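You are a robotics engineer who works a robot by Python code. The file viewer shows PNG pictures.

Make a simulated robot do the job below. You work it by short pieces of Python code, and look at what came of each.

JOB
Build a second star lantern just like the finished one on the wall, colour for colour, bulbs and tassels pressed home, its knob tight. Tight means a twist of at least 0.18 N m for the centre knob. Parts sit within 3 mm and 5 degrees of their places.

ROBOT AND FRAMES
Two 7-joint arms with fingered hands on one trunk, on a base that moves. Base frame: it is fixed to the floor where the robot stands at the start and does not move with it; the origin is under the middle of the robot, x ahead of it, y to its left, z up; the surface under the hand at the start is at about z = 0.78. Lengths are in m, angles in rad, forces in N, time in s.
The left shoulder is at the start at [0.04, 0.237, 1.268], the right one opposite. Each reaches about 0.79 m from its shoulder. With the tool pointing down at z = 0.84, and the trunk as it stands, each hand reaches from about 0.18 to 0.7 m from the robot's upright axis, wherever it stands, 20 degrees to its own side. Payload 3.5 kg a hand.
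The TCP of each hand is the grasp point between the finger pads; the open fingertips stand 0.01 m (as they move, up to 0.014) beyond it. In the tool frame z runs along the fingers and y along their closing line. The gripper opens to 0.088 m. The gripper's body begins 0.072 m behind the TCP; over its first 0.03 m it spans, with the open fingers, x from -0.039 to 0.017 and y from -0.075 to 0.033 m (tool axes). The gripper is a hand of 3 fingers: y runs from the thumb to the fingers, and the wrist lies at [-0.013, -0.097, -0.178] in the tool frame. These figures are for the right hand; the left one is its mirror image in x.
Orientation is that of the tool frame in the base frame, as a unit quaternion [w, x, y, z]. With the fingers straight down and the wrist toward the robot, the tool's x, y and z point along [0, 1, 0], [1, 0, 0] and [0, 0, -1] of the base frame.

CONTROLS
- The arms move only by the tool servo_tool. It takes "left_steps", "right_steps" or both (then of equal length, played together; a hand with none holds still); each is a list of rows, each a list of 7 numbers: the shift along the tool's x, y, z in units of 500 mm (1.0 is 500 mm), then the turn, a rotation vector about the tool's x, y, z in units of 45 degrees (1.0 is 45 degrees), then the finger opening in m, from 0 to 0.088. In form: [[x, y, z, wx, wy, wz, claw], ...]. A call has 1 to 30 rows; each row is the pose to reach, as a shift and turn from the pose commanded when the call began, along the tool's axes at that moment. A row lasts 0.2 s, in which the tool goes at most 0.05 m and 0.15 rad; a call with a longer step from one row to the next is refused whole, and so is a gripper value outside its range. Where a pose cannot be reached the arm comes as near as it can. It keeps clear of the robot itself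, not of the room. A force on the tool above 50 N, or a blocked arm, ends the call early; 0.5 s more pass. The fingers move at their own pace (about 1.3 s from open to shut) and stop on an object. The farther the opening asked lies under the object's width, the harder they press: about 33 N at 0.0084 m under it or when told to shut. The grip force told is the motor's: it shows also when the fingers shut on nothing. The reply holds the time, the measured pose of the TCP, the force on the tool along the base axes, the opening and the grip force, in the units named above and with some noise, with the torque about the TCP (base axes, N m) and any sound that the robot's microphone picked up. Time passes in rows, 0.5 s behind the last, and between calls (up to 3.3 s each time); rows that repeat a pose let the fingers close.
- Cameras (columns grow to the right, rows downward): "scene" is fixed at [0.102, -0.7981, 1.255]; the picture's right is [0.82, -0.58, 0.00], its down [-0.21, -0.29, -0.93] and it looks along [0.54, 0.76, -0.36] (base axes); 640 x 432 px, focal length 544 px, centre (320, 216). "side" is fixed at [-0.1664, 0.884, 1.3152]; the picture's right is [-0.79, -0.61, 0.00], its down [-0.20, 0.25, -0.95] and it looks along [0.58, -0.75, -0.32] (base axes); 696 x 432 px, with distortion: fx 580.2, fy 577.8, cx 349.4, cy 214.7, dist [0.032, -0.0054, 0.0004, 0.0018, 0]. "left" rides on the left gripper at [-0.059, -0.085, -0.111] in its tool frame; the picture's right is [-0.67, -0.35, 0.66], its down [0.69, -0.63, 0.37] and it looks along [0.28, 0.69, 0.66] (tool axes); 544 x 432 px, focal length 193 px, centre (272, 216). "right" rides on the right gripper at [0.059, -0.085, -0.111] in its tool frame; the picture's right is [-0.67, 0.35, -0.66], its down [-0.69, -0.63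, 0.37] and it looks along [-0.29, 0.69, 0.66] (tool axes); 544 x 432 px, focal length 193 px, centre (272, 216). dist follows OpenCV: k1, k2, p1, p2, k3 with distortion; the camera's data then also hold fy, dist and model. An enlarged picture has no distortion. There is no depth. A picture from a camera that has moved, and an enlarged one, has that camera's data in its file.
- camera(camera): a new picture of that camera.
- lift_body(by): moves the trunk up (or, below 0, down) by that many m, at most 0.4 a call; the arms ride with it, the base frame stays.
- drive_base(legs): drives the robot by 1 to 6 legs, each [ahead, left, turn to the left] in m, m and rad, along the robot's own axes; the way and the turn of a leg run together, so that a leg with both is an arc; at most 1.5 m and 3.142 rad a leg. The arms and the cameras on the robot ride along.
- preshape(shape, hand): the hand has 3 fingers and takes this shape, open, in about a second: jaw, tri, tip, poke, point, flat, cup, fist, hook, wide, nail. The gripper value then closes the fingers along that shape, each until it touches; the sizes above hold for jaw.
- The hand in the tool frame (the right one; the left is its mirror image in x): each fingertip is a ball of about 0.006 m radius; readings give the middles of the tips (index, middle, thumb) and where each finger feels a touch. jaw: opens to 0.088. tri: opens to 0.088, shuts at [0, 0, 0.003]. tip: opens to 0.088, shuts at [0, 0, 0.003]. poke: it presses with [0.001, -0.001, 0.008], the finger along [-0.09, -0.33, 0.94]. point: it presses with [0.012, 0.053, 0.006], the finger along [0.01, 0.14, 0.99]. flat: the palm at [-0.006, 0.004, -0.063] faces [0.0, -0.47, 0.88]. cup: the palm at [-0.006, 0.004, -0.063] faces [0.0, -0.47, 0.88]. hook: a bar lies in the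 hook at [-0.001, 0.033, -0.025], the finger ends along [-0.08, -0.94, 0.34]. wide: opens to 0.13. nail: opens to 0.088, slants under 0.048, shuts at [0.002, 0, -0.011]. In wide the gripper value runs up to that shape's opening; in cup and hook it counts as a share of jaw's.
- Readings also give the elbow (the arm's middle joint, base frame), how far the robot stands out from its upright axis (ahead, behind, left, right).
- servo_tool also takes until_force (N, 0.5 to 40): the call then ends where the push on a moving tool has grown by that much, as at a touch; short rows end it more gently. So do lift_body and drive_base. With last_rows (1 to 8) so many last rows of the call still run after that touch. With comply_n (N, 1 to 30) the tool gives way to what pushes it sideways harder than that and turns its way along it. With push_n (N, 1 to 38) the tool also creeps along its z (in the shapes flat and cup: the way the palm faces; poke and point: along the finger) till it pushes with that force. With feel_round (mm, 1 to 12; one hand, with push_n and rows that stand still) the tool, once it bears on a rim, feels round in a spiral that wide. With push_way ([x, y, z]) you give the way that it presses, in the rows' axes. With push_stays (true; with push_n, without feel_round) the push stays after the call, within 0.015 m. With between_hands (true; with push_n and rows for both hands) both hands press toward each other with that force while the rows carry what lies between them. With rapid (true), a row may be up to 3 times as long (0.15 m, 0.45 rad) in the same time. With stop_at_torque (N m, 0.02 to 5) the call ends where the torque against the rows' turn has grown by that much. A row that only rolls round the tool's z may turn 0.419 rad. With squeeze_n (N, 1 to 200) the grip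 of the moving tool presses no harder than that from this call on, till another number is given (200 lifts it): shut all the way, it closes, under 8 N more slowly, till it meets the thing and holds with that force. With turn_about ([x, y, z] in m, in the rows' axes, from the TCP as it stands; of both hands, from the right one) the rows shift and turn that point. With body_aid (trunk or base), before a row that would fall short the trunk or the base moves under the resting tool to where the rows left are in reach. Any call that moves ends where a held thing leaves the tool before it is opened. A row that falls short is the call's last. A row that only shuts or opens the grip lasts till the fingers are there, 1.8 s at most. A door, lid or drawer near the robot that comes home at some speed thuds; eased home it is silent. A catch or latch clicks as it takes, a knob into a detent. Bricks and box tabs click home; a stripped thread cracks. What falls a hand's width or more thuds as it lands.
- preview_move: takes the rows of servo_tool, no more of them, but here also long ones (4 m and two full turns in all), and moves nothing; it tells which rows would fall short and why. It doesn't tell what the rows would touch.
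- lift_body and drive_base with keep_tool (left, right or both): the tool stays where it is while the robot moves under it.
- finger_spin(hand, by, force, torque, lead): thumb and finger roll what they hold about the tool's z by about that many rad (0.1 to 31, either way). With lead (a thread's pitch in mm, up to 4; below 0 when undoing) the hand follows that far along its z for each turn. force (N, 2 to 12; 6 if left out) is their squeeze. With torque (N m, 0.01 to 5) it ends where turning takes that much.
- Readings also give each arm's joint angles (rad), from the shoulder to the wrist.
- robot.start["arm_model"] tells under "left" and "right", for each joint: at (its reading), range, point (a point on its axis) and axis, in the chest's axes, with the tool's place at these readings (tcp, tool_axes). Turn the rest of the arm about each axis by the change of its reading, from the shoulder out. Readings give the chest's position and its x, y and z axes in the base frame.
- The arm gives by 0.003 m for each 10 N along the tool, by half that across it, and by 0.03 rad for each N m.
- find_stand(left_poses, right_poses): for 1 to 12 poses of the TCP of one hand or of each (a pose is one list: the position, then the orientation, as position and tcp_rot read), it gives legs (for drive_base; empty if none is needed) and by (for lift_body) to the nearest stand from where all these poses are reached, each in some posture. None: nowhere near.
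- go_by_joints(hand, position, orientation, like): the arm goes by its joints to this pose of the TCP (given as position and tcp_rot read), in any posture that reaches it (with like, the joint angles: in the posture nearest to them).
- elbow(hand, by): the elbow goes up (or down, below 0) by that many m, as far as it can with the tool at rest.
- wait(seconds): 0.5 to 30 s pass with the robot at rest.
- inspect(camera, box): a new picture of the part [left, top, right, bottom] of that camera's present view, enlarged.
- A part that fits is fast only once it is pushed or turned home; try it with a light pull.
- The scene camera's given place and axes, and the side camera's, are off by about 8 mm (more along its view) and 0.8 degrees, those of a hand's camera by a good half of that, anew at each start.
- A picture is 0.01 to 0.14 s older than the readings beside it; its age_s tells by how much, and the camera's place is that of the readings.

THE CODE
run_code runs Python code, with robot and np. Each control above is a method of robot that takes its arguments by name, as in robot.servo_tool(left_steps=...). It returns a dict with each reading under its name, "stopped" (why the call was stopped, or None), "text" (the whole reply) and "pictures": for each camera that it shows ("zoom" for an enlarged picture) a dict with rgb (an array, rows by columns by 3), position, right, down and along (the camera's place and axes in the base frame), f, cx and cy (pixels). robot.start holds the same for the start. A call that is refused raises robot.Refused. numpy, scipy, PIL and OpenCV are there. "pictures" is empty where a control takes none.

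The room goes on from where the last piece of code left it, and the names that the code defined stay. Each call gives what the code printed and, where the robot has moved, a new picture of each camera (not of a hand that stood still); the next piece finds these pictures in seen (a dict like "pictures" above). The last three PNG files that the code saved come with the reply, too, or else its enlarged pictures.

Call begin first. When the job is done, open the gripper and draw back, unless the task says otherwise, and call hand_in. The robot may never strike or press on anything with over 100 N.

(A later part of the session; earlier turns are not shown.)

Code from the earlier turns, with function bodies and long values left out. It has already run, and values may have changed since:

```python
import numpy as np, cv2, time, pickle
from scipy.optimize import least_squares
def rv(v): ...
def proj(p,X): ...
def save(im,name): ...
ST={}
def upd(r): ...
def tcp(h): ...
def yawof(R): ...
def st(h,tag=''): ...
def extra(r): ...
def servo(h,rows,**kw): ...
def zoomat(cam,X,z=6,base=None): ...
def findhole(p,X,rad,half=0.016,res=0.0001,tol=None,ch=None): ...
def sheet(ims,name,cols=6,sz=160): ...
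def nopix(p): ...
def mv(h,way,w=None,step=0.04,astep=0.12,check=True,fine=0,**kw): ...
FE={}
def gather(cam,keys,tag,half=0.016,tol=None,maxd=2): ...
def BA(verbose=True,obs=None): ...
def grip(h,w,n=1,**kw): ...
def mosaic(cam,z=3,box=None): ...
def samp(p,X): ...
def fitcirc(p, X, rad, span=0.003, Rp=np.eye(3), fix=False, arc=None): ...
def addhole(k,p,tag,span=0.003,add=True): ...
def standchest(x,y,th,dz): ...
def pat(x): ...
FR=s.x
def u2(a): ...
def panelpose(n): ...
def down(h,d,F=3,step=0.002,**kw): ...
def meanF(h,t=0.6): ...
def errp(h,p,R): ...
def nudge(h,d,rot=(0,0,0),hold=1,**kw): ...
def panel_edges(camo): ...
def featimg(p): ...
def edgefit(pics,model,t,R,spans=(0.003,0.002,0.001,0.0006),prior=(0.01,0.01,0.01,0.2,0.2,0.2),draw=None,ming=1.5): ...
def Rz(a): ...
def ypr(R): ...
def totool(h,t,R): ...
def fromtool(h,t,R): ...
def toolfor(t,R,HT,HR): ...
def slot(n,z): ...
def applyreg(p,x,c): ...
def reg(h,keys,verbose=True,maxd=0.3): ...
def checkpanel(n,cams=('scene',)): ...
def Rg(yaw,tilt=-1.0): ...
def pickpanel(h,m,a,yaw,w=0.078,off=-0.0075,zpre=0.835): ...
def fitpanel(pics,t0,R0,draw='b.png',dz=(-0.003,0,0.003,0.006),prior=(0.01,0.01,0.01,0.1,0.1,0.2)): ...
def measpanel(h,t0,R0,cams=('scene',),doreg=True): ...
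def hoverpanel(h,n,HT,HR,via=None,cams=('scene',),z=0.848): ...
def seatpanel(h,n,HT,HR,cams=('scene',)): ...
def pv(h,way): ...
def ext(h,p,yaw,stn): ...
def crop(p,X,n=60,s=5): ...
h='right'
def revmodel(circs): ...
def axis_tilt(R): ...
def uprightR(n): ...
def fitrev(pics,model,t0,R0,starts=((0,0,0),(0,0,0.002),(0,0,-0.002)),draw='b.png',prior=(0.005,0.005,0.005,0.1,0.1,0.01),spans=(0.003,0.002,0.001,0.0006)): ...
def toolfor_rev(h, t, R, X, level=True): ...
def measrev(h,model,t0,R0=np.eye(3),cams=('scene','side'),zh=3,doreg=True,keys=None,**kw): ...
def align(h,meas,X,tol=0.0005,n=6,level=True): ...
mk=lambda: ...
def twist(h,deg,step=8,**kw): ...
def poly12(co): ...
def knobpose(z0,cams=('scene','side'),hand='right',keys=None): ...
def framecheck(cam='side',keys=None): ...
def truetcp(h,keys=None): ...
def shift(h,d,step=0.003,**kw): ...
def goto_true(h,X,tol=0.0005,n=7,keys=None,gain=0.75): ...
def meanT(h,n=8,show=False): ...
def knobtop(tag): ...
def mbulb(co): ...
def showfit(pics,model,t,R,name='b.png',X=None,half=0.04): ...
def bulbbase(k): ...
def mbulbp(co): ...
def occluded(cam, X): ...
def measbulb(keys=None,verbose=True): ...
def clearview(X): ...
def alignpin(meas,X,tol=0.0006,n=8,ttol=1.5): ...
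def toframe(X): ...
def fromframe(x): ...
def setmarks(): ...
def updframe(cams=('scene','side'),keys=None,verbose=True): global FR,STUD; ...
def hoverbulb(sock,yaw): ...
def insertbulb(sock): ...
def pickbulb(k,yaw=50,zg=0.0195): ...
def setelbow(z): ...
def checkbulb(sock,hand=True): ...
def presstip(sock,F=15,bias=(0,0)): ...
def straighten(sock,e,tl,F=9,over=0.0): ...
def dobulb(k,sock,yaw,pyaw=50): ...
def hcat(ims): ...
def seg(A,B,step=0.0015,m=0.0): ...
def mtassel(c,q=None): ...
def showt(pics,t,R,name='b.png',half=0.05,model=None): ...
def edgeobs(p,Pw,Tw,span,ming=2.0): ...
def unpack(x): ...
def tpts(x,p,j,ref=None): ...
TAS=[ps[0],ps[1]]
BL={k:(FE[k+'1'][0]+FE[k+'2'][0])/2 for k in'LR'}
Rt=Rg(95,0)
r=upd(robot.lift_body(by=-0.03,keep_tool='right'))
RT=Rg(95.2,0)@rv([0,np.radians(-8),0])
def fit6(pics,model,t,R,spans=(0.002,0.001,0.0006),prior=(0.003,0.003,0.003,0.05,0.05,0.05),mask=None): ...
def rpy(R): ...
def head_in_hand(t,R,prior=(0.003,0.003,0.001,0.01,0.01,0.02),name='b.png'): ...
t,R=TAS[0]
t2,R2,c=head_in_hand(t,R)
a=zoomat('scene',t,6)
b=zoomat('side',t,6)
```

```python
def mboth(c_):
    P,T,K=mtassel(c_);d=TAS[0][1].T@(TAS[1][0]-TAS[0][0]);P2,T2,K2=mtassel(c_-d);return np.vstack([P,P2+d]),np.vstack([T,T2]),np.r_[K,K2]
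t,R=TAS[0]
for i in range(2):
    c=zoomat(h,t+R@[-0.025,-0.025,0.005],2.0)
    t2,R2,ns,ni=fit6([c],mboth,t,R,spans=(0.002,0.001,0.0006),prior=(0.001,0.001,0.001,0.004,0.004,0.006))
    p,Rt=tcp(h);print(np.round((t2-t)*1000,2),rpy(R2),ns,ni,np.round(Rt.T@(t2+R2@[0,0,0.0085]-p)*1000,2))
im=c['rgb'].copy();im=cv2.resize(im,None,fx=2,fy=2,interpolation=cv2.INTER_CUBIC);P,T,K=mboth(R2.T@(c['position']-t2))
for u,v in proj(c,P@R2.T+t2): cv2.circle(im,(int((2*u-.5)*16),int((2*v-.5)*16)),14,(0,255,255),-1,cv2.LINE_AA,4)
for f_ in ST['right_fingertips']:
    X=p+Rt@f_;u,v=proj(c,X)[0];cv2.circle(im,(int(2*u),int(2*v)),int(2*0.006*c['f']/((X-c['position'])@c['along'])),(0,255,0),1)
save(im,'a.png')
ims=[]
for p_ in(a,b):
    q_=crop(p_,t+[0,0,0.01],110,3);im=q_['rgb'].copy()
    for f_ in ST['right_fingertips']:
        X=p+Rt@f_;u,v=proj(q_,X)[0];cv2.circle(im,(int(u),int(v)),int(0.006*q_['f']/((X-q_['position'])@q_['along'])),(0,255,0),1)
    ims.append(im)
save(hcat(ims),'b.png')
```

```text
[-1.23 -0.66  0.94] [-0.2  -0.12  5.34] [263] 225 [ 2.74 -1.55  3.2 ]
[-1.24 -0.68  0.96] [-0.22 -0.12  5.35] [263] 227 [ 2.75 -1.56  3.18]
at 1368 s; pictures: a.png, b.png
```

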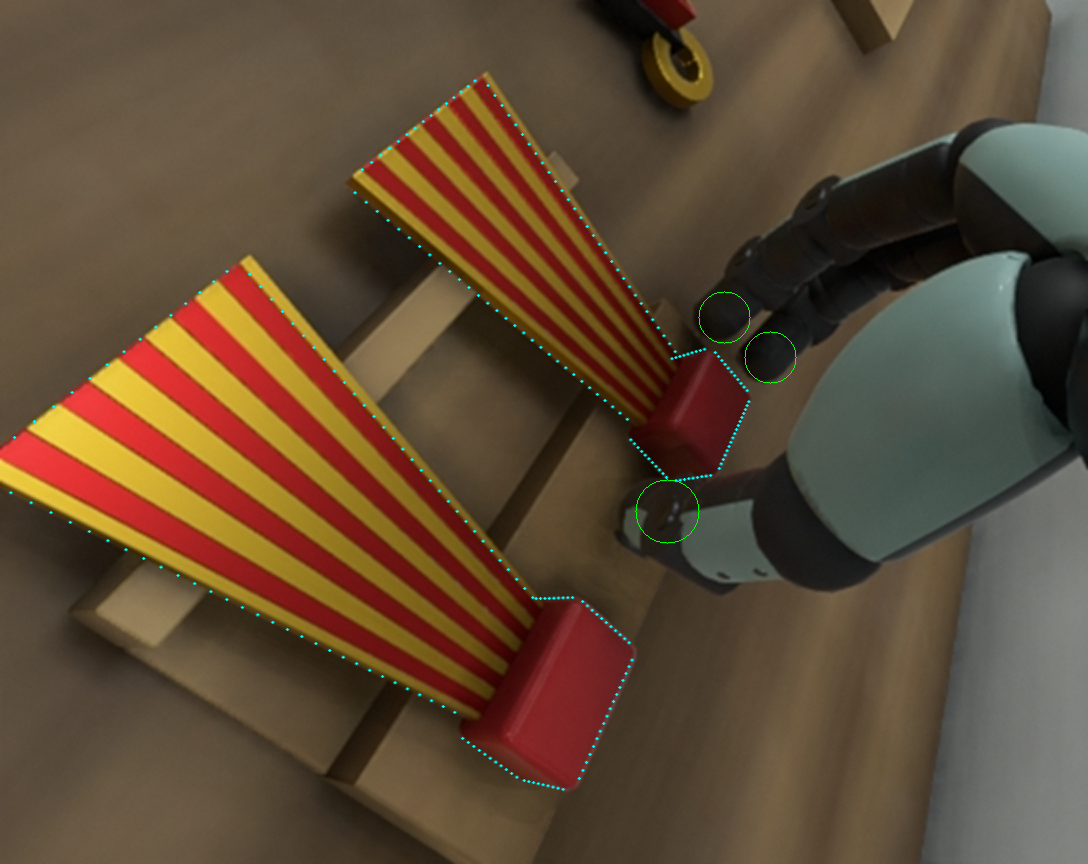

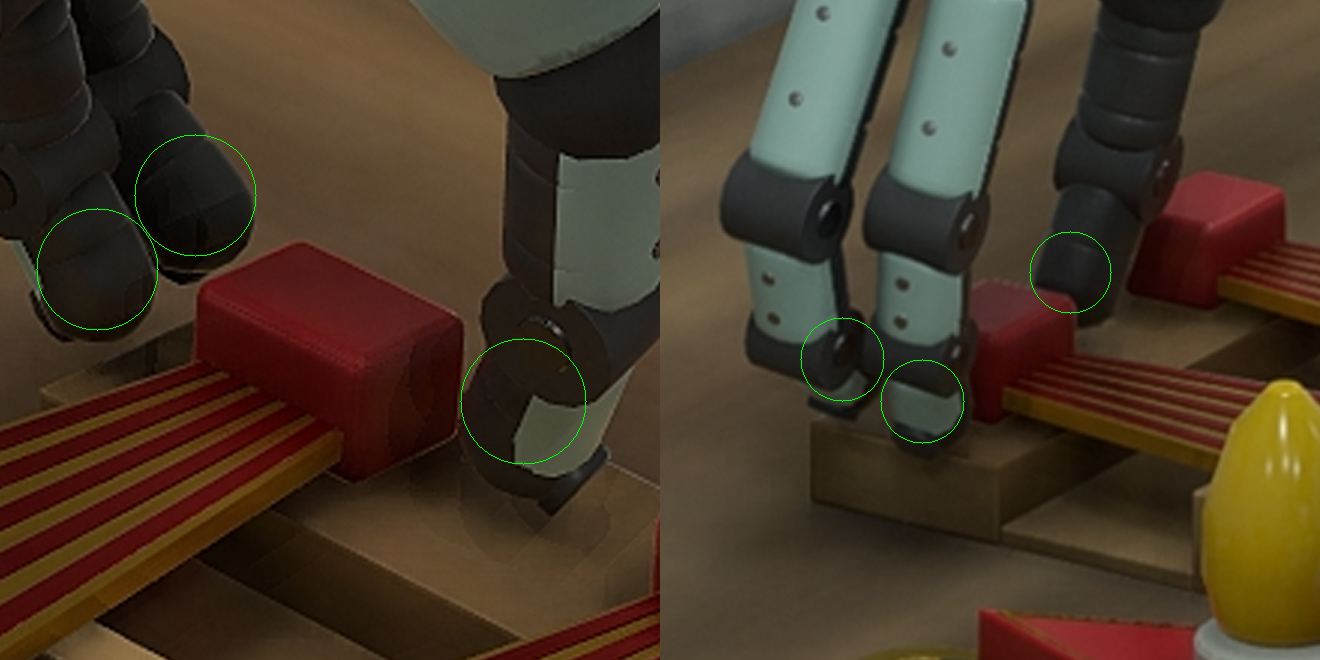

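```python
def centre_on(meas,tol=0.0006,n=6):
    for i in range(n+1):
        e=meas();print('   head in tool',np.round(e*1000,2))
        if (abs(e[0])<tol and abs(e[1])<0.001 and abs(e[2]-0.003)<0.0012) or i==n: return e
        Rt=tcp(h)[1];d=Rt@(e-[0,0,0.003]);g=0.85 if np.linalg.norm(d)>0.002 else 0.65
        shift(h,d*g,until_force=3.5);upd(robot.wait(seconds=0.5))
def m1():
    t,R=TAS[0];c=zoomat(h,t+R@[-0.025,-0.025,0.005],2.0)
    t2,R2,ns,ni=fit6([c],mboth,t,R,spans=(0.002,0.001,0.0006),prior=(0.001,0.001,0.001,0.004,0.004,0.006))
    p,Rt=tcp(h);return Rt.T@(t2+R2@[0,0,0.0085]-p)
e=centre_on(m1)
if abs(e[0])<0.001:
    F0=meanF(h)
    servo(h,[[0,0,0,0,0,0,0.010]]*6,squeeze_n=12);st(h,'shut');print(ST.get(h+'_touch'),ST['right_fingertips'],meanF(h)-F0)
t,R=TAS[0];a=zoomat('scene',t,6);b=zoomat('side',t,6);c=zoomat(h,t+R@[-0.025,0,0.005],2.2)
save(hcat([cv2.resize(crop(p_,t+[0,0,0.01],110,2)['rgb'],(440,440)) for p_ in(a,b,c)]),'a.png')
```

```text
head in tool [ 2.76 -1.54  3.2 ]
   head in tool [0.11 1.7  3.88]
   head in tool [-0.93  0.2   2.74]
   head in tool [ 0.41 -0.62  3.82]
shut right [ 0.7156 -0.2051  0.8044] yaw 94.8 tilt 8.3 w 0.0243 g 11.9 F [-0.3, 3.4, 0.3] elb [0.4278, -0.3458, 1.0305] q [ 0.88  1.27 -0.7   0.93  2.52 -1.46 -1.2 ] 
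[[0.0109, 0.0214, 0.0099], [-0.0068, 0.0121, 0.0017], [-0.0001, -0.0101, 0.0021]] [[0.0077, 0.0204, 0.0044], [-0.0078, 0.0166, 0.0035], [-0.0007, -0.0144, 0.0007]] [-0.37  2.21 -0.14]
at 1375 s; pictures: scene, right, side, a.png
```

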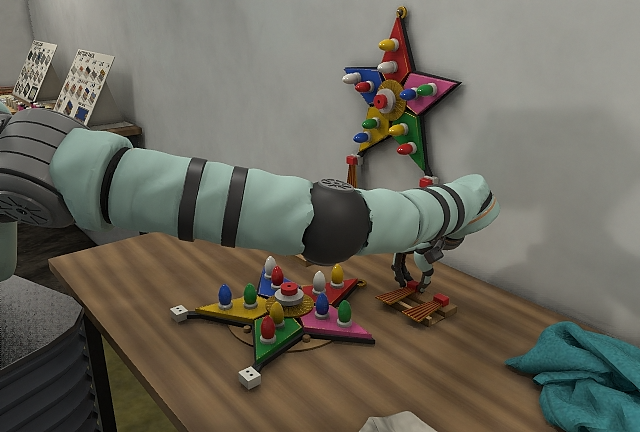

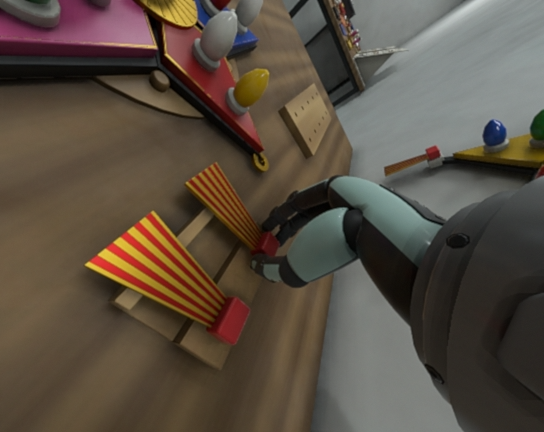

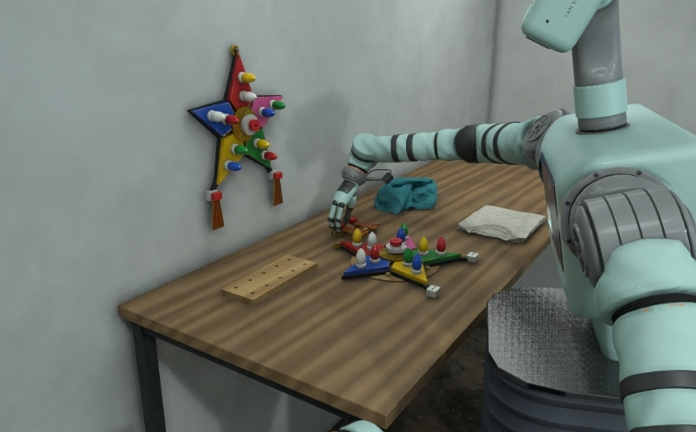

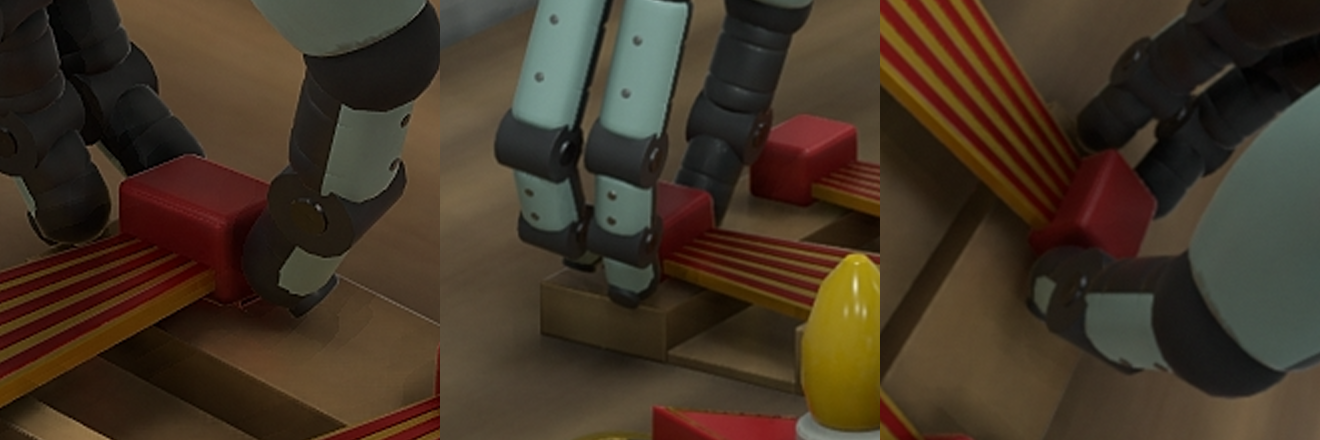

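```python
grip(h,0.034,2);shift(h,[0,0,0.0022]);upd(robot.wait(seconds=0.5));st(h)
def fixedfit(t,R,prior=(0.002,0.002,0.002,0.05,0.05,0.05)):
    pics=[zoomat(c_,t+R@[-0.03,0,0],6) for c_ in('scene','side') if not occluded(c_,t+[0,0,0.005])]
    t2,R2,ns,ni=fit6(pics,mtassel,t,R,prior=prior);print('fixed cams',np.round(t2,4),rpy(R2),ns,ni);return t2,R2,pics
t2,R2,pics=fixedfit(*TAS[0]);t,R=TAS[0];c=zoomat(h,t+R@[-0.025,0,0.005],2.2);showt(pics+[c],t2,R2)
print(m1()*1000)
```

```text
right [ 0.7147 -0.2054  0.8056] yaw 94.8 tilt 8.3 w 0.0333 g 0.1 F [0.7, -0.2, 0.5] elb [0.4264, -0.3458, 1.0339] q [ 0.88  1.27 -0.7   0.93  2.52 -1.46 -1.2 ] 
fixed cams [ 0.7154 -0.2042  0.7914] [-1.33 -0.44  4.86] [106, 102] 138
[ 0.0472 -0.6284  5.4945]
at 1378 s; pictures: scene, right, side, b.png
```

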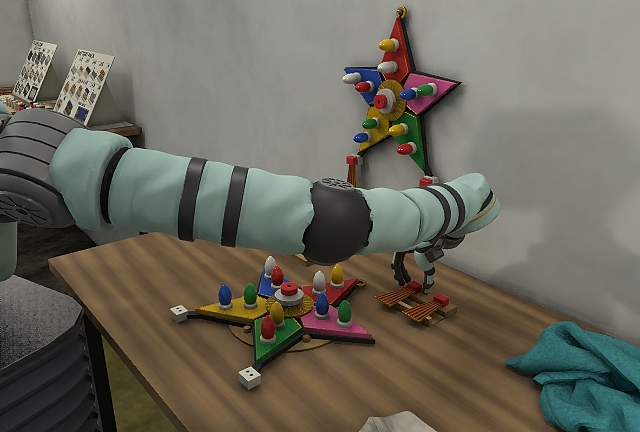

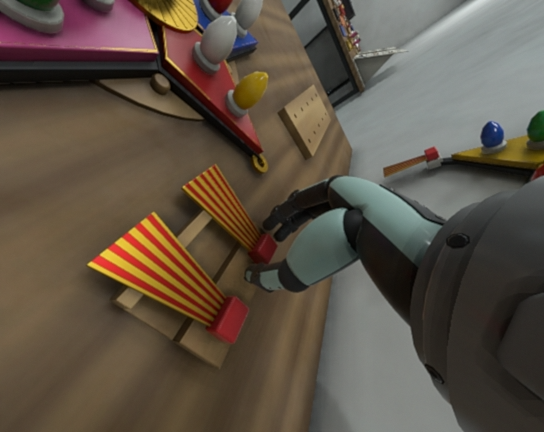

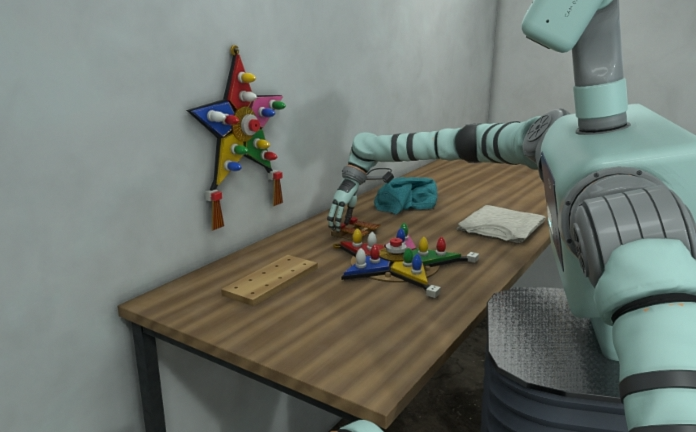

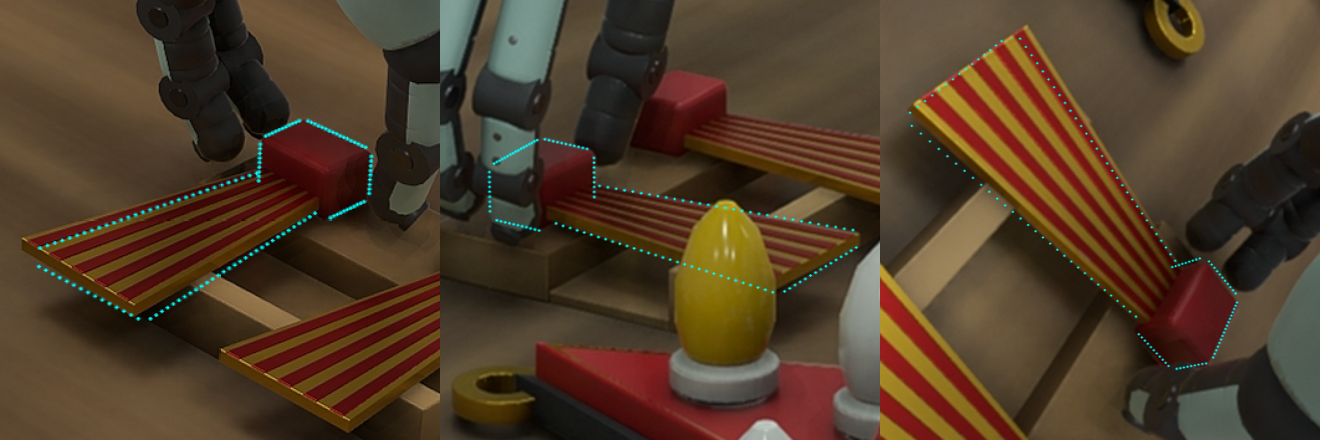

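```python
import time
def escore(pics,model,t,R,mask=None):
    s=0
    for p in pics:
        P,T,K=model(R.T@(p['position']-t));Pw=P@R.T+t;Tw=T@R.T;uv=proj(p,Pw);H_,W_=p['rgb'].shape[:2];ins=(uv[:,0]>8)&(uv[:,0]<W_-8)&(uv[:,1]>8)&(uv[:,1]<H_-8)
        if mask is not None: ins&=mask(p,Pw)
        if ins.sum()<3: continue
        o,n,ok,sc=edgeobs(p,Pw[ins],Tw[ins],0.0006);r=np.abs(((o-uv[ins])*n).sum(1))/sc;s+=(np.exp(-0.5*(r/0.0002)**2)*ok).sum()
    return s
def handmask(p,Pw):
    # drop model points hidden behind the fingers
    P0,Rt=tcp(h);keep=np.ones(len(Pw),bool);tips=np.array(ST[h+'_fingertips']);c_=p['position']
    for i,f_ in enumerate(tips):
        sg=1 if i<2 else -1
        ch=[f_,f_+[0,sg*0.010,-0.012],f_+[0,sg*0.014,-0.03],f_+[0,sg*0.014,-0.05]]
        for k in range(3):
            for s_ in np.linspace(0,1,5):
                X=P0+Rt@(ch[k]*(1-s_)+ch[k+1]*s_);d=Pw-c_;L=np.linalg.norm(d,axis=1);d=d/L[:,None];al=d@(X-c_)
                keep&=~((np.linalg.norm(X-c_-al[:,None]*d,axis=1)<0.0075)&(al<L+0.002))
    return keep
def multifit(pics,t,R,yaws=(-3,-1.5,0,1.5,3),pits=(0,),dts=((0,0,0),),prior=(0.002,0.002,0.002,0.05,0.05,0.05),model=None,mask=handmask):
    model=model or mtassel;best=None
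    for dy in yaws:
        for dp in pits:
            for dt in dts:
                try: t2,R2,ns,ni=fit6(pics,model,t+dt,Rz(dy)@R@rv([0,np.radians(dp),0]),spans=(0.0015,0.0008),prior=prior,mask=mask)
                except Exception as ex: continue
                s=escore(pics,model,t2,R2,mask)
                if best is None or s>best[0]: best=(s,t2,R2,ns)
    s,t2,R2,ns=best;t2,R2,ns,ni=fit6(pics,model,t2,R2,spans=(0.0006,),prior=prior,mask=mask)
    return t2,R2,ns,round(escore(pics,model,t2,R2,mask))
t0=time.time();t2,R2,ns,s=multifit(pics,*TAS[0]);print(t2,rpy(R2),ns,s,time.time()-t0);showt(pics+[c],t2,R2);TAS0=[TAS[0],TAS[1]];TAS[0]=(t2,R2)
```

```text
[ 0.7152 -0.2041  0.7915] [-0.09  0.2   3.  ] [126, 84] 178 0.8114259243011475
at 1378 s; pictures: b.png
```

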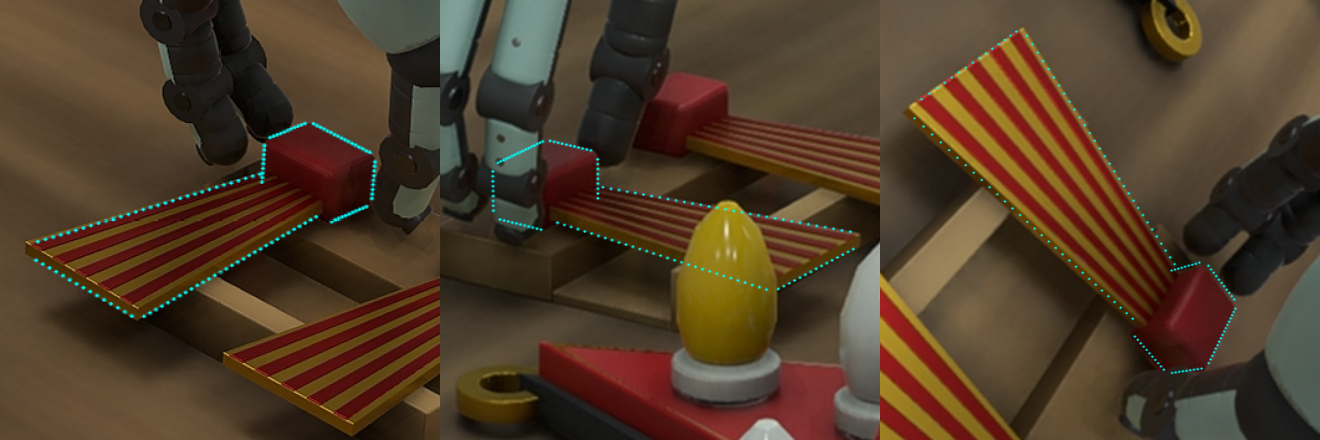

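```python
for ln in(0,2,4):
    Rl=Rg(94,0)@rv([0,np.radians(-ln),0]);print(ln);pv(h,[([0.7147,-0.205,0.8056],Rl)]);pv(h,[([0.72,-0.261,0.86],Rl),([0.72,-0.261,0.803],Rl)])
```

```text
0
1 every row is in reach
2 right hand would fall short: row 2 (row 2: the arm is stretched; short by 0.01 m and 0.0 rad; the last pose is in reach with the trunk moved by -0.1 m; with body_aid the robot looks for a place from which the rows are in reach)
2
1 every row is in reach
2 every row is in reach
4
1 every row is in reach
2 every row is in reach
at 1378 s; pictures: scene, side
```

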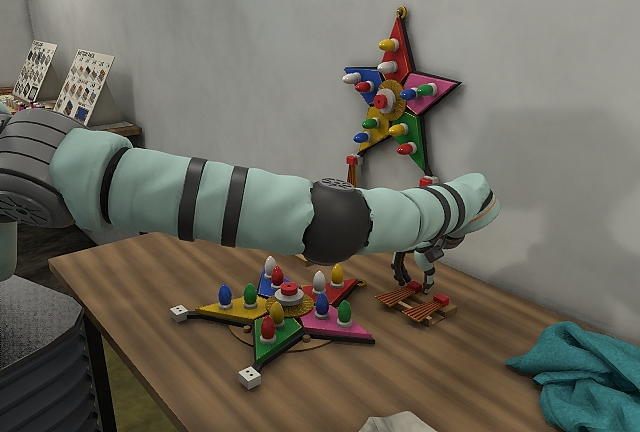

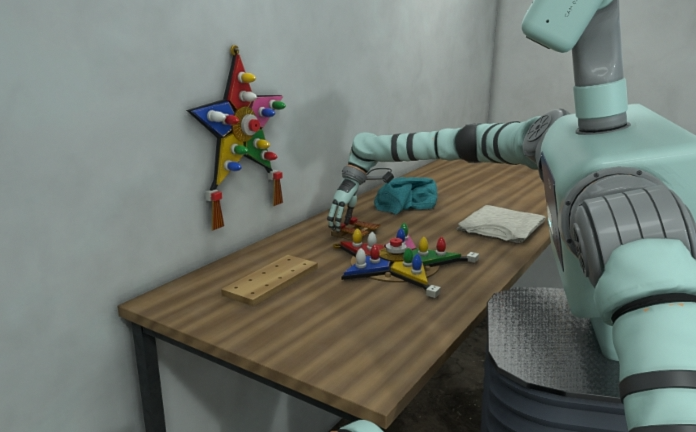

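```python
RT=Rg(93.5,0)@rv([0,np.radians(-2),0])
mv(h,([0.7147,-0.2048,0.8056],RT),astep=0.03);upd(robot.wait(seconds=0.5));st(h)
def mhead(j,zc=0.0100):
    t,R=TAS[j];c=zoomat(h,t+R@[-0.025,0,0.005],2.2)
    t2,R2,ns,s=multifit([c],t,R,yaws=(0,),dts=[np.array(d)*0.001 for d in((0,0,0),(-1,-1,1),(-1,1,1),(1,-1,0),(1,1,0),(-1.5,0,1))],prior=(0.001,0.001,0.001,0.0015,0.0015,0.002))
    p,Rt=tcp(h);print('    off',np.round((t2-t)*1000,2),rpy(R2),ns,s);showt([c],t2,R2);return Rt.T@(t2+R2@[0,0,zc]-p)
e=centre_on(lambda:mhead(0))
if abs(e[0])<0.001:
    F0=meanF(h)
    servo(h,[[0,0,0,0,0,0,0.010]]*6,squeeze_n=12);st(h,'shut');print(ST.get(h+'_touch'),ST['right_fingertips'],meanF(h)-F0)
t,R=TAS[0];a=zoomat('scene',t+R@[-0.03,0,0],6);b=zoomat('side',t+R@[-0.03,0,0],6);c=zoomat(h,t+R@[-0.025,0,0.005],2.2)
t2,R2,ns,s=multifit([a,b],t,R,pits=(-2,0,2));print(t2,rpy(R2),ns,s);showt([a,b,c],t2,R2)
save(hcat([cv2.resize(crop(p_,t+[0,0,0.01],110,2)['rgb'],(440,440)) for p_ in(a,b,c)]),'a.png')
```

```text
right [ 0.7145 -0.2049  0.8059] yaw 93.9 tilt 1.8 w 0.0333 g 0.1 F [0.0, 0.2, 1.0] elb [0.4388, -0.3212, 1.0306] q [ 0.98  1.2  -0.74  0.76  2.57 -1.64 -1.11] 
    off [-0.69 -1.51 -0.39] [-0.5   0.16  2.79] [121] 113
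   head in tool [ 0.14 -0.66  4.76]
    off [-0.24 -1.86  0.27] [-0.17 -0.29  2.67] [120] 109
   head in tool [-0.92 -1.74  2.63]
    off [ 0.14 -1.98  0.08] [-0.43  0.13  2.88] [123] 114
   head in tool [1.53 0.17 3.65]
    off [-0.65 -0.8   0.37] [-0.24  0.06  2.87] [125] 115
   head in tool [0.15 0.82 2.6 ]
shut right [ 0.7146 -0.2055  0.8046] yaw 93.9 tilt 1.8 w 0.0183 g 12.1 F [0.0, 0.4, 0.0] elb [0.4405, -0.3235, 1.031] q [ 0.98  1.2  -0.74  0.76  2.57 -1.64 -1.12] 
[[0.0075, 0.0099, 0.0023], [-0.0088, 0.0099, 0.0027], [0.0003, -0.012, 0.0023]] [[0.0069, 0.0138, 0.0025], [-0.0078, 0.014, 0.0019], [0.0003, -0.0162, 0.0021]] [-0.05  1.24  0.19]
[ 0.7158 -0.206   0.7919] [ 0.37 -0.13  3.56] [107, 86] 168
at 1386 s; pictures: scene, right, side, b.png, a.png
```

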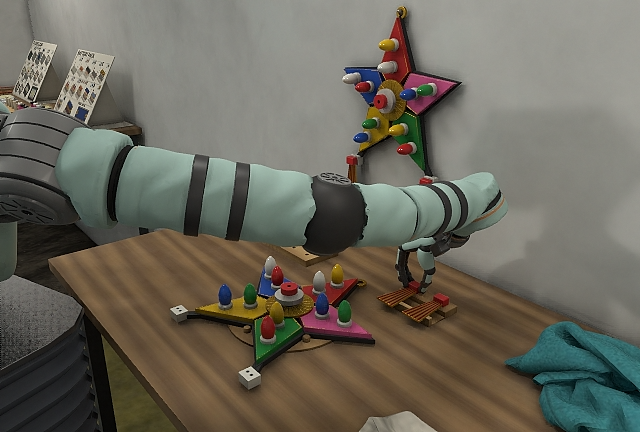

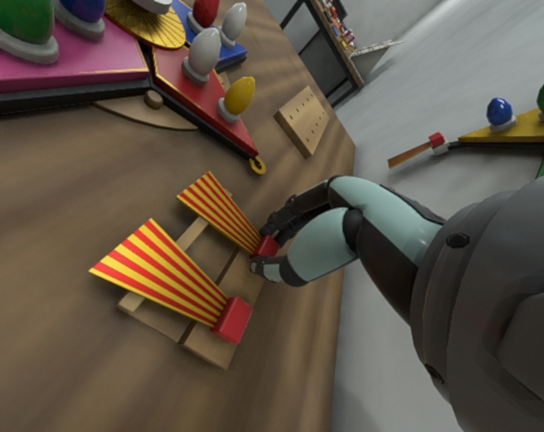

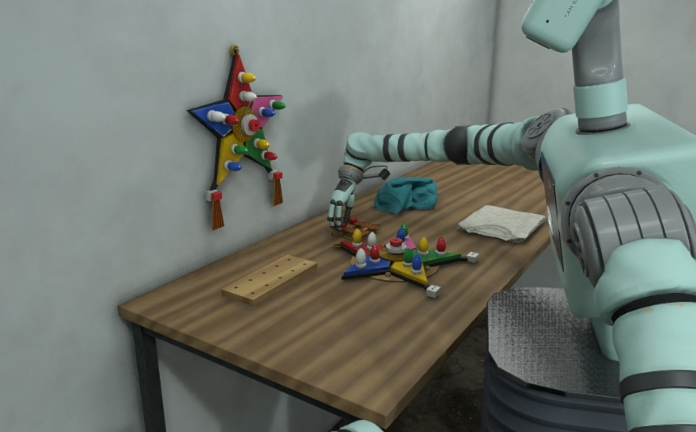

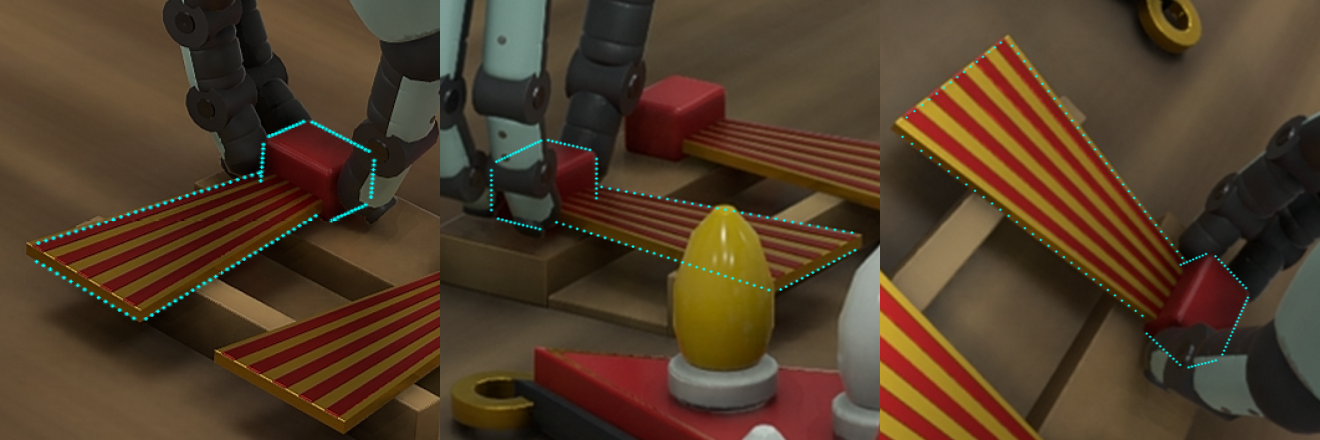

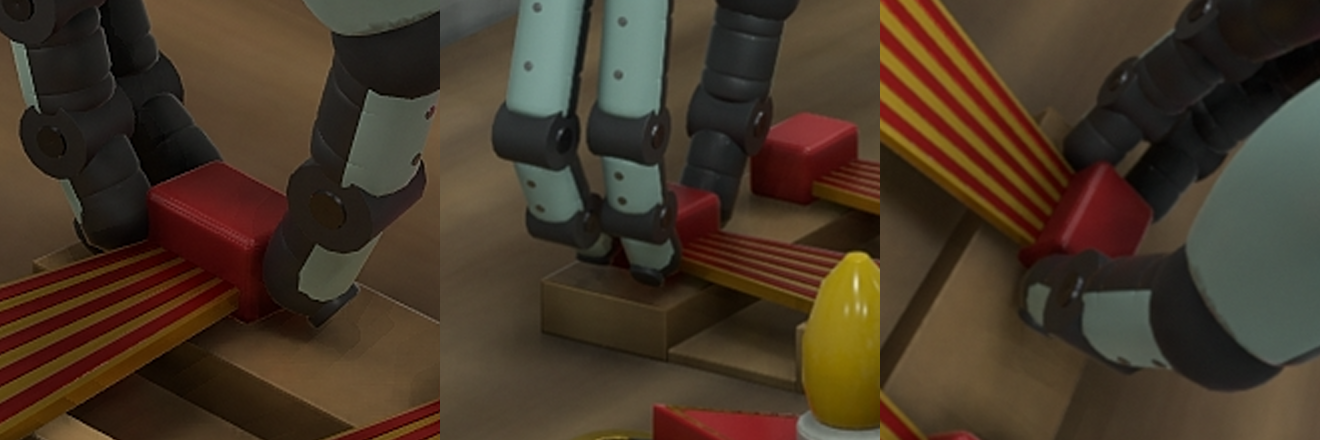

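```python
p,Rt=tcp(h);TH=dict(t=Rt.T@(t2-p),R=Rt.T@R2)
shift(h,[0,0,0.018],step=0.0015,until_force=6);st(h,'lift');print(ST.get(h+'_touch'))
def meast(hand=False,yaws=(-1.5,0,1.5),pits=(-1.5,0,1.5),show=True,f=None):
    p,Rt=tcp(h);t=p+Rt@TH['t'];R=Rt@TH['R'];X=t+R@[-0.03,0,0]
    pics=[zoomat(c_,X,6) for c_ in('scene','side') if not occluded(c_,X)]
    if hand: c=zoomat(h,t+R@[-0.02,0,0],2.2);pics.append(f(c) if f else c)
    t2,R2,ns,s=multifit(pics,t,R,yaws=yaws,pits=pits)
    TH['t']=Rt.T@(t2-p);TH['R']=Rt.T@R2;print('tassel',np.round(t2,4),rpy(R2),ns,s,'in hand',np.round(TH['t']*1000,1))
    if show: showt(pics,t2,R2)
    return t2,R2,pics
if not ST['stopped']:
    p,Rt=tcp(h);mv(h,([p[0]-0.01,p[1],0.87],Rt),step=0.01);upd(robot.wait(seconds=0.5))
    t2,R2,pics=meast(hand=True)
    save(hcat([cv2.resize(crop(p_,t2,90,3)['rgb'],(440,440)) for p_ in pics]),'a.png')
```

```text
lift right [ 0.715 -0.206  0.822] yaw 93.9 tilt 2.0 w 0.0176 g 11.9 F [0.4, 0.0, 0.1] elb [0.4382, -0.3241, 1.0375] q [ 0.99  1.23 -0.73  0.79  2.58 -1.66 -1.08] 
[[0.0071, 0.0097, 0.0028], [-0.0071, 0.0095, 0.0028], [0.0003, -0.0119, 0.0021]]
tassel [ 0.7059 -0.2059  0.8572] [ 0.37 -1.27  3.3 ] [107, 100, 89] 241 in hand [-1.3 -1.  12.7]
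at 1391 s; pictures: scene, right, side, b.png, a.png
```

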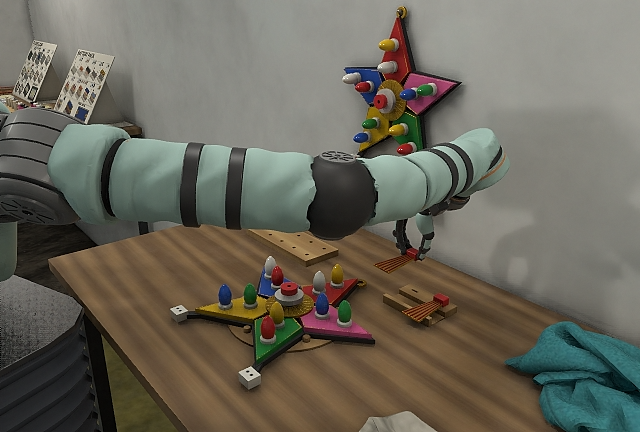

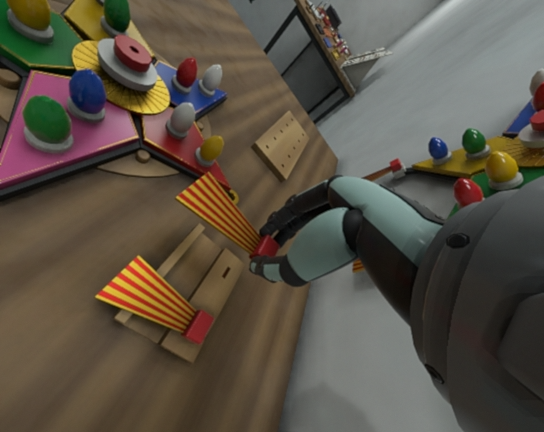

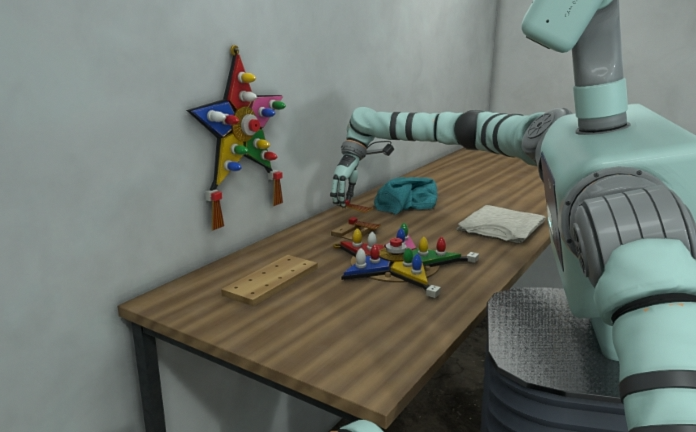

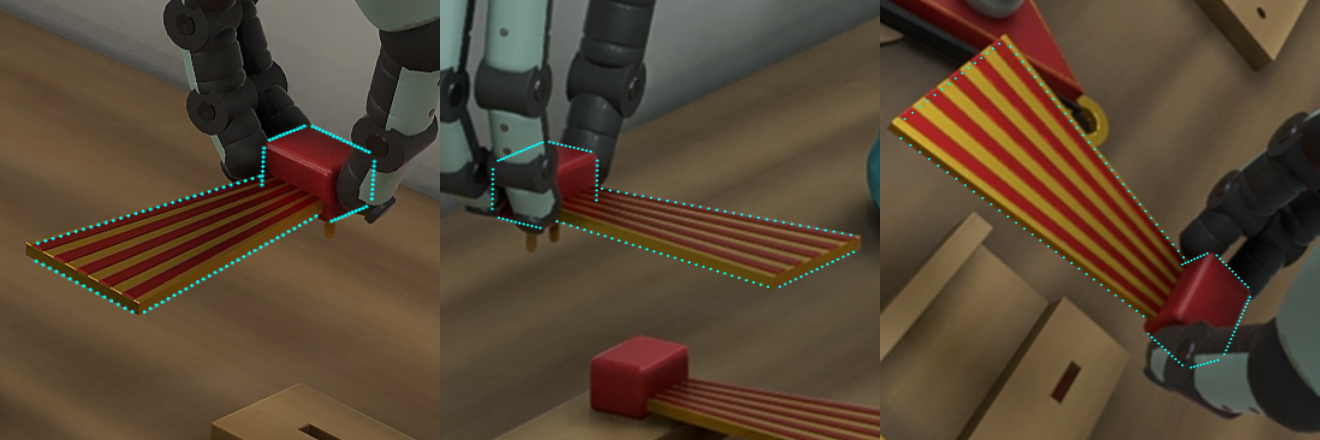

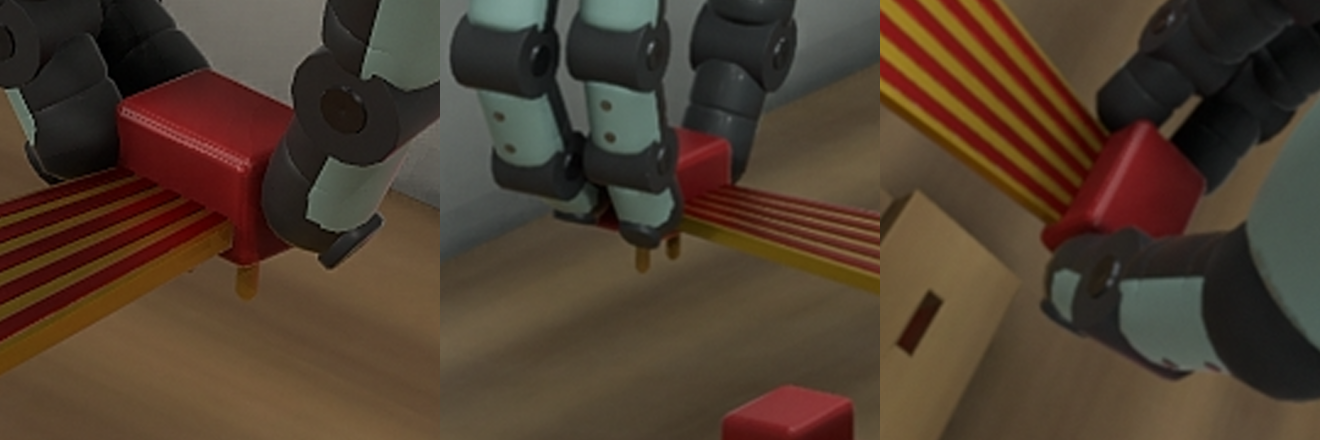

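```python
cs=[crop(p_,t2-[0,0,0.005],40,8) for p_ in pics[:2]];ims=[]
for q_ in cs:
    im=np.clip(q_['rgb'].astype(float)*1.6,0,255).astype(np.uint8)
    for sy in(-1,1):
        for L in(0.006,0.008,0.010):
            u,v=proj(q_,t2+R2@[0,sy*0.0045,-L])[0];cv2.circle(im,(int(u),int(v)),2,(0,255,255),-1)
    ims.append(im);print(q_['f']/((t2-q_['position'])@q_['along'])/1000,'px/mm')
save(hcat(ims),'a.png')
```

```text
28.685381961606684 px/mm
19.13475920425059 px/mm
at 1391 s; pictures: a.png
```

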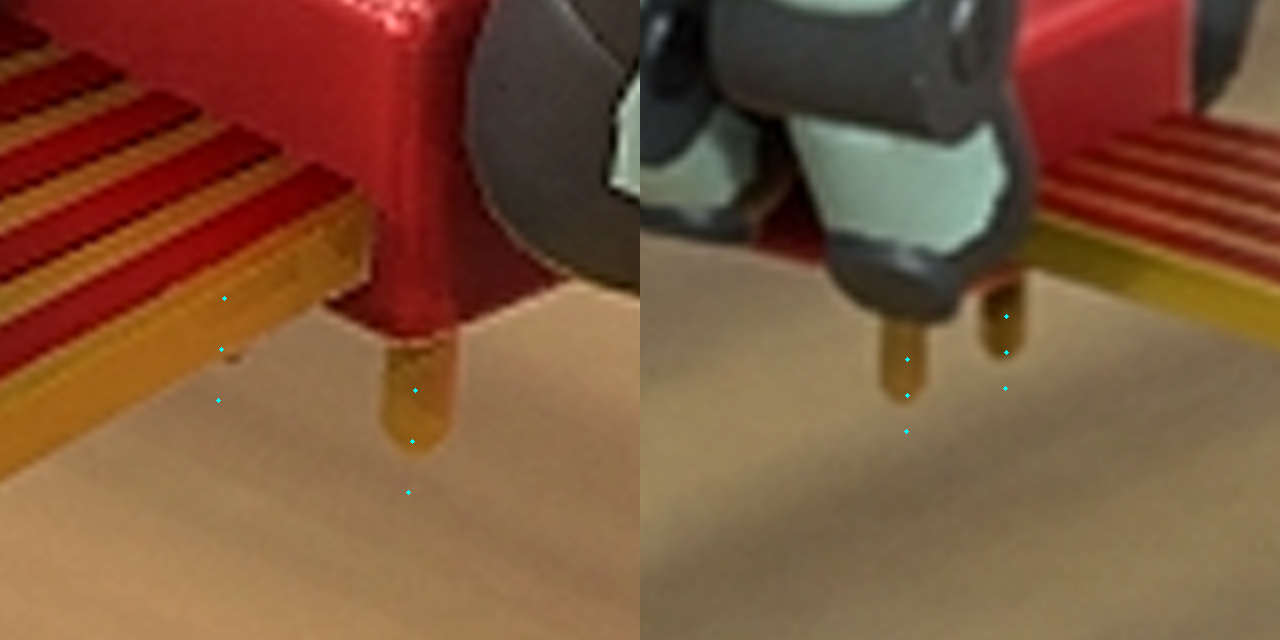

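```python
p,Rt=tcp(h);mv(h,[([p[0]-0.02,p[1],0.90],Rt),([0.55,-0.18,0.90],Rt)],step=0.025)
r=upd(robot.lift_body(by=0.10,keep_tool='right'));extra(r);st(h);print(ST['trunk travel left (down, up)'])
updframe();BL={k:(FE[k+'1'][0]+FE[k+'2'][0])/2 for k in'LR'}
Rf=Rz(np.degrees(FR[2]));W=toolfor(BL['L']+[0,0,0.025],Rf,TH['t'],TH['R']);print(W[0],yawof(W[1]))
pv(h,[(np.r_[W[0][:2],0.90],W[1]),W,(W[0]-[0,0,0.027],W[1])])
```

```text
right [ 0.5508 -0.1803  0.9003] yaw 93.9 tilt 1.8 w 0.0149 g 8.3 F [0.4, -0.3, 0.2] elb [0.3402, -0.4291, 1.1777] q [ 0.49  1.53 -0.74  1.66  2.45 -1.03 -1.01] 
[-0.273, 0.181]
frame [ 0.5037 -0.1369] 4.86 moved [ 0. -0.] -0.0 n 10 max res 0.37
[ 0.3518 -0.0452  0.8355] 95.4670592346762
4 every row is in reach
at 1395 s; pictures: scene, right, left, side, 7221_zoom.png, 7223_zoom.png, 7225_zoom.png
```

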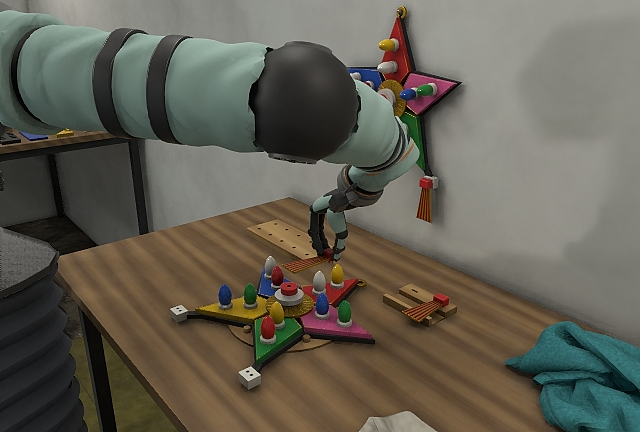

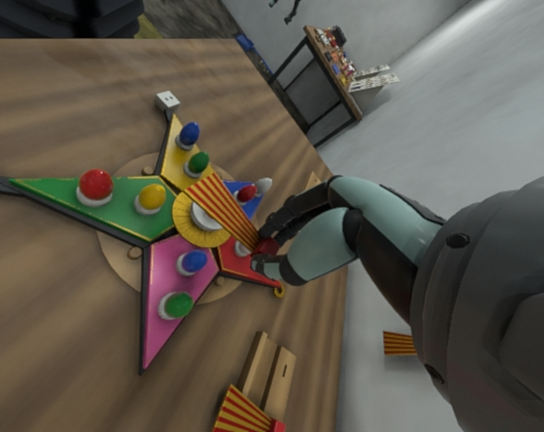

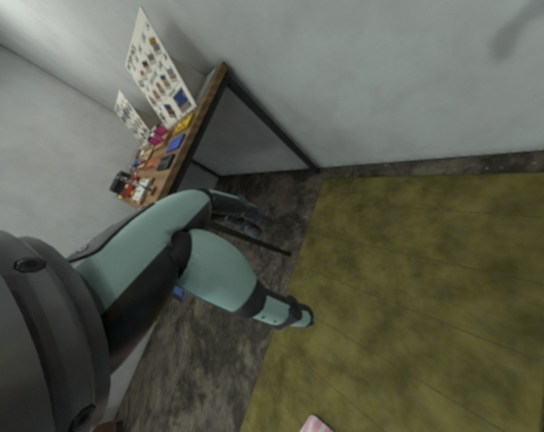

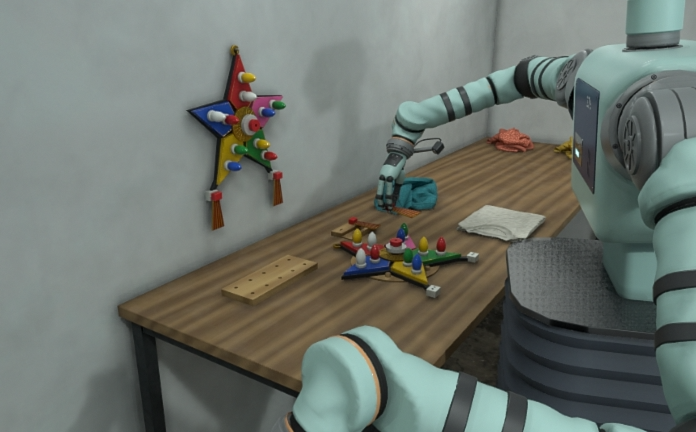

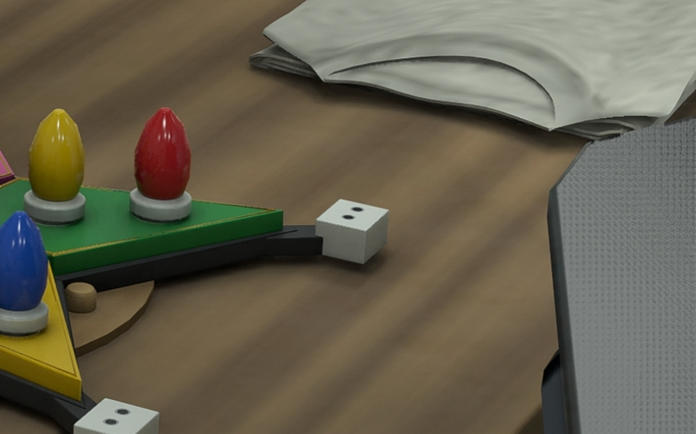

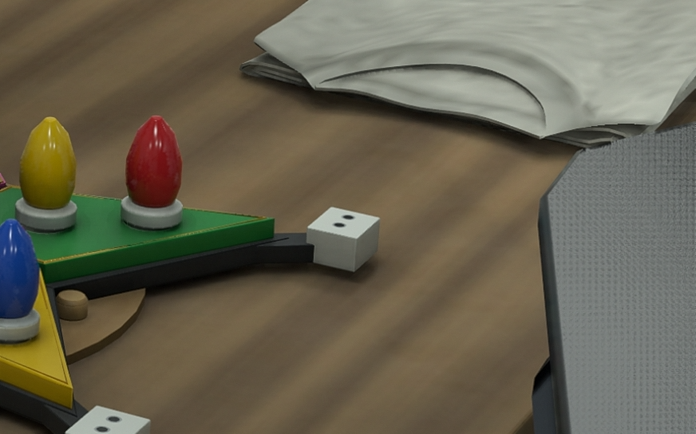

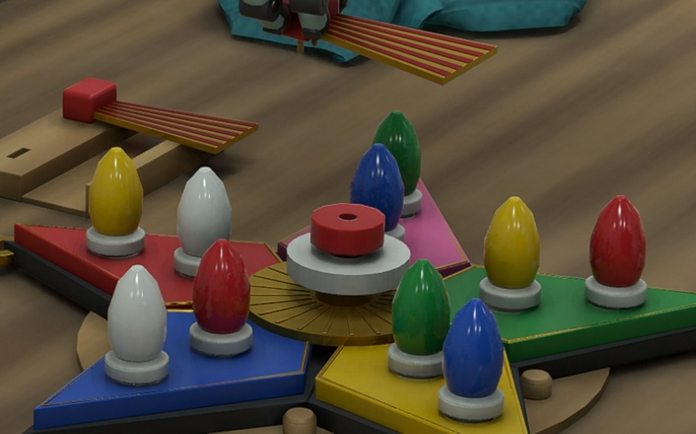

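```python
print(ST.get(h+'_touch'),ST['right_fingertips'],ST['right_opening'] if 'right_opening' in ST else '')
p,Rt=tcp(h);t=p+Rt@TH['t'];R=Rt@TH['R'];X=t+R@[-0.03,0,0]
pics=[zoomat(c_,X,6) for c_ in('scene','side')]+[zoomat(h,t+R@[-0.02,0,0],2.2)]
showt(pics,t,R);save(hcat([cv2.resize(crop(p_,t,90,3)['rgb'],(440,440)) for p_ in pics]),'a.png')
```

```text
[[0.0081, 0.0111, 0.0065], [-0.0078, 0.0113, 0.0038], [0.0005, -0.01, 0.002]] [[0.0086, 0.0119, 0.0035], [-0.0087, 0.0156, 0.0036], [-0.0006, -0.014, 0.002]]
at 1395 s; pictures: b.png, a.png
```

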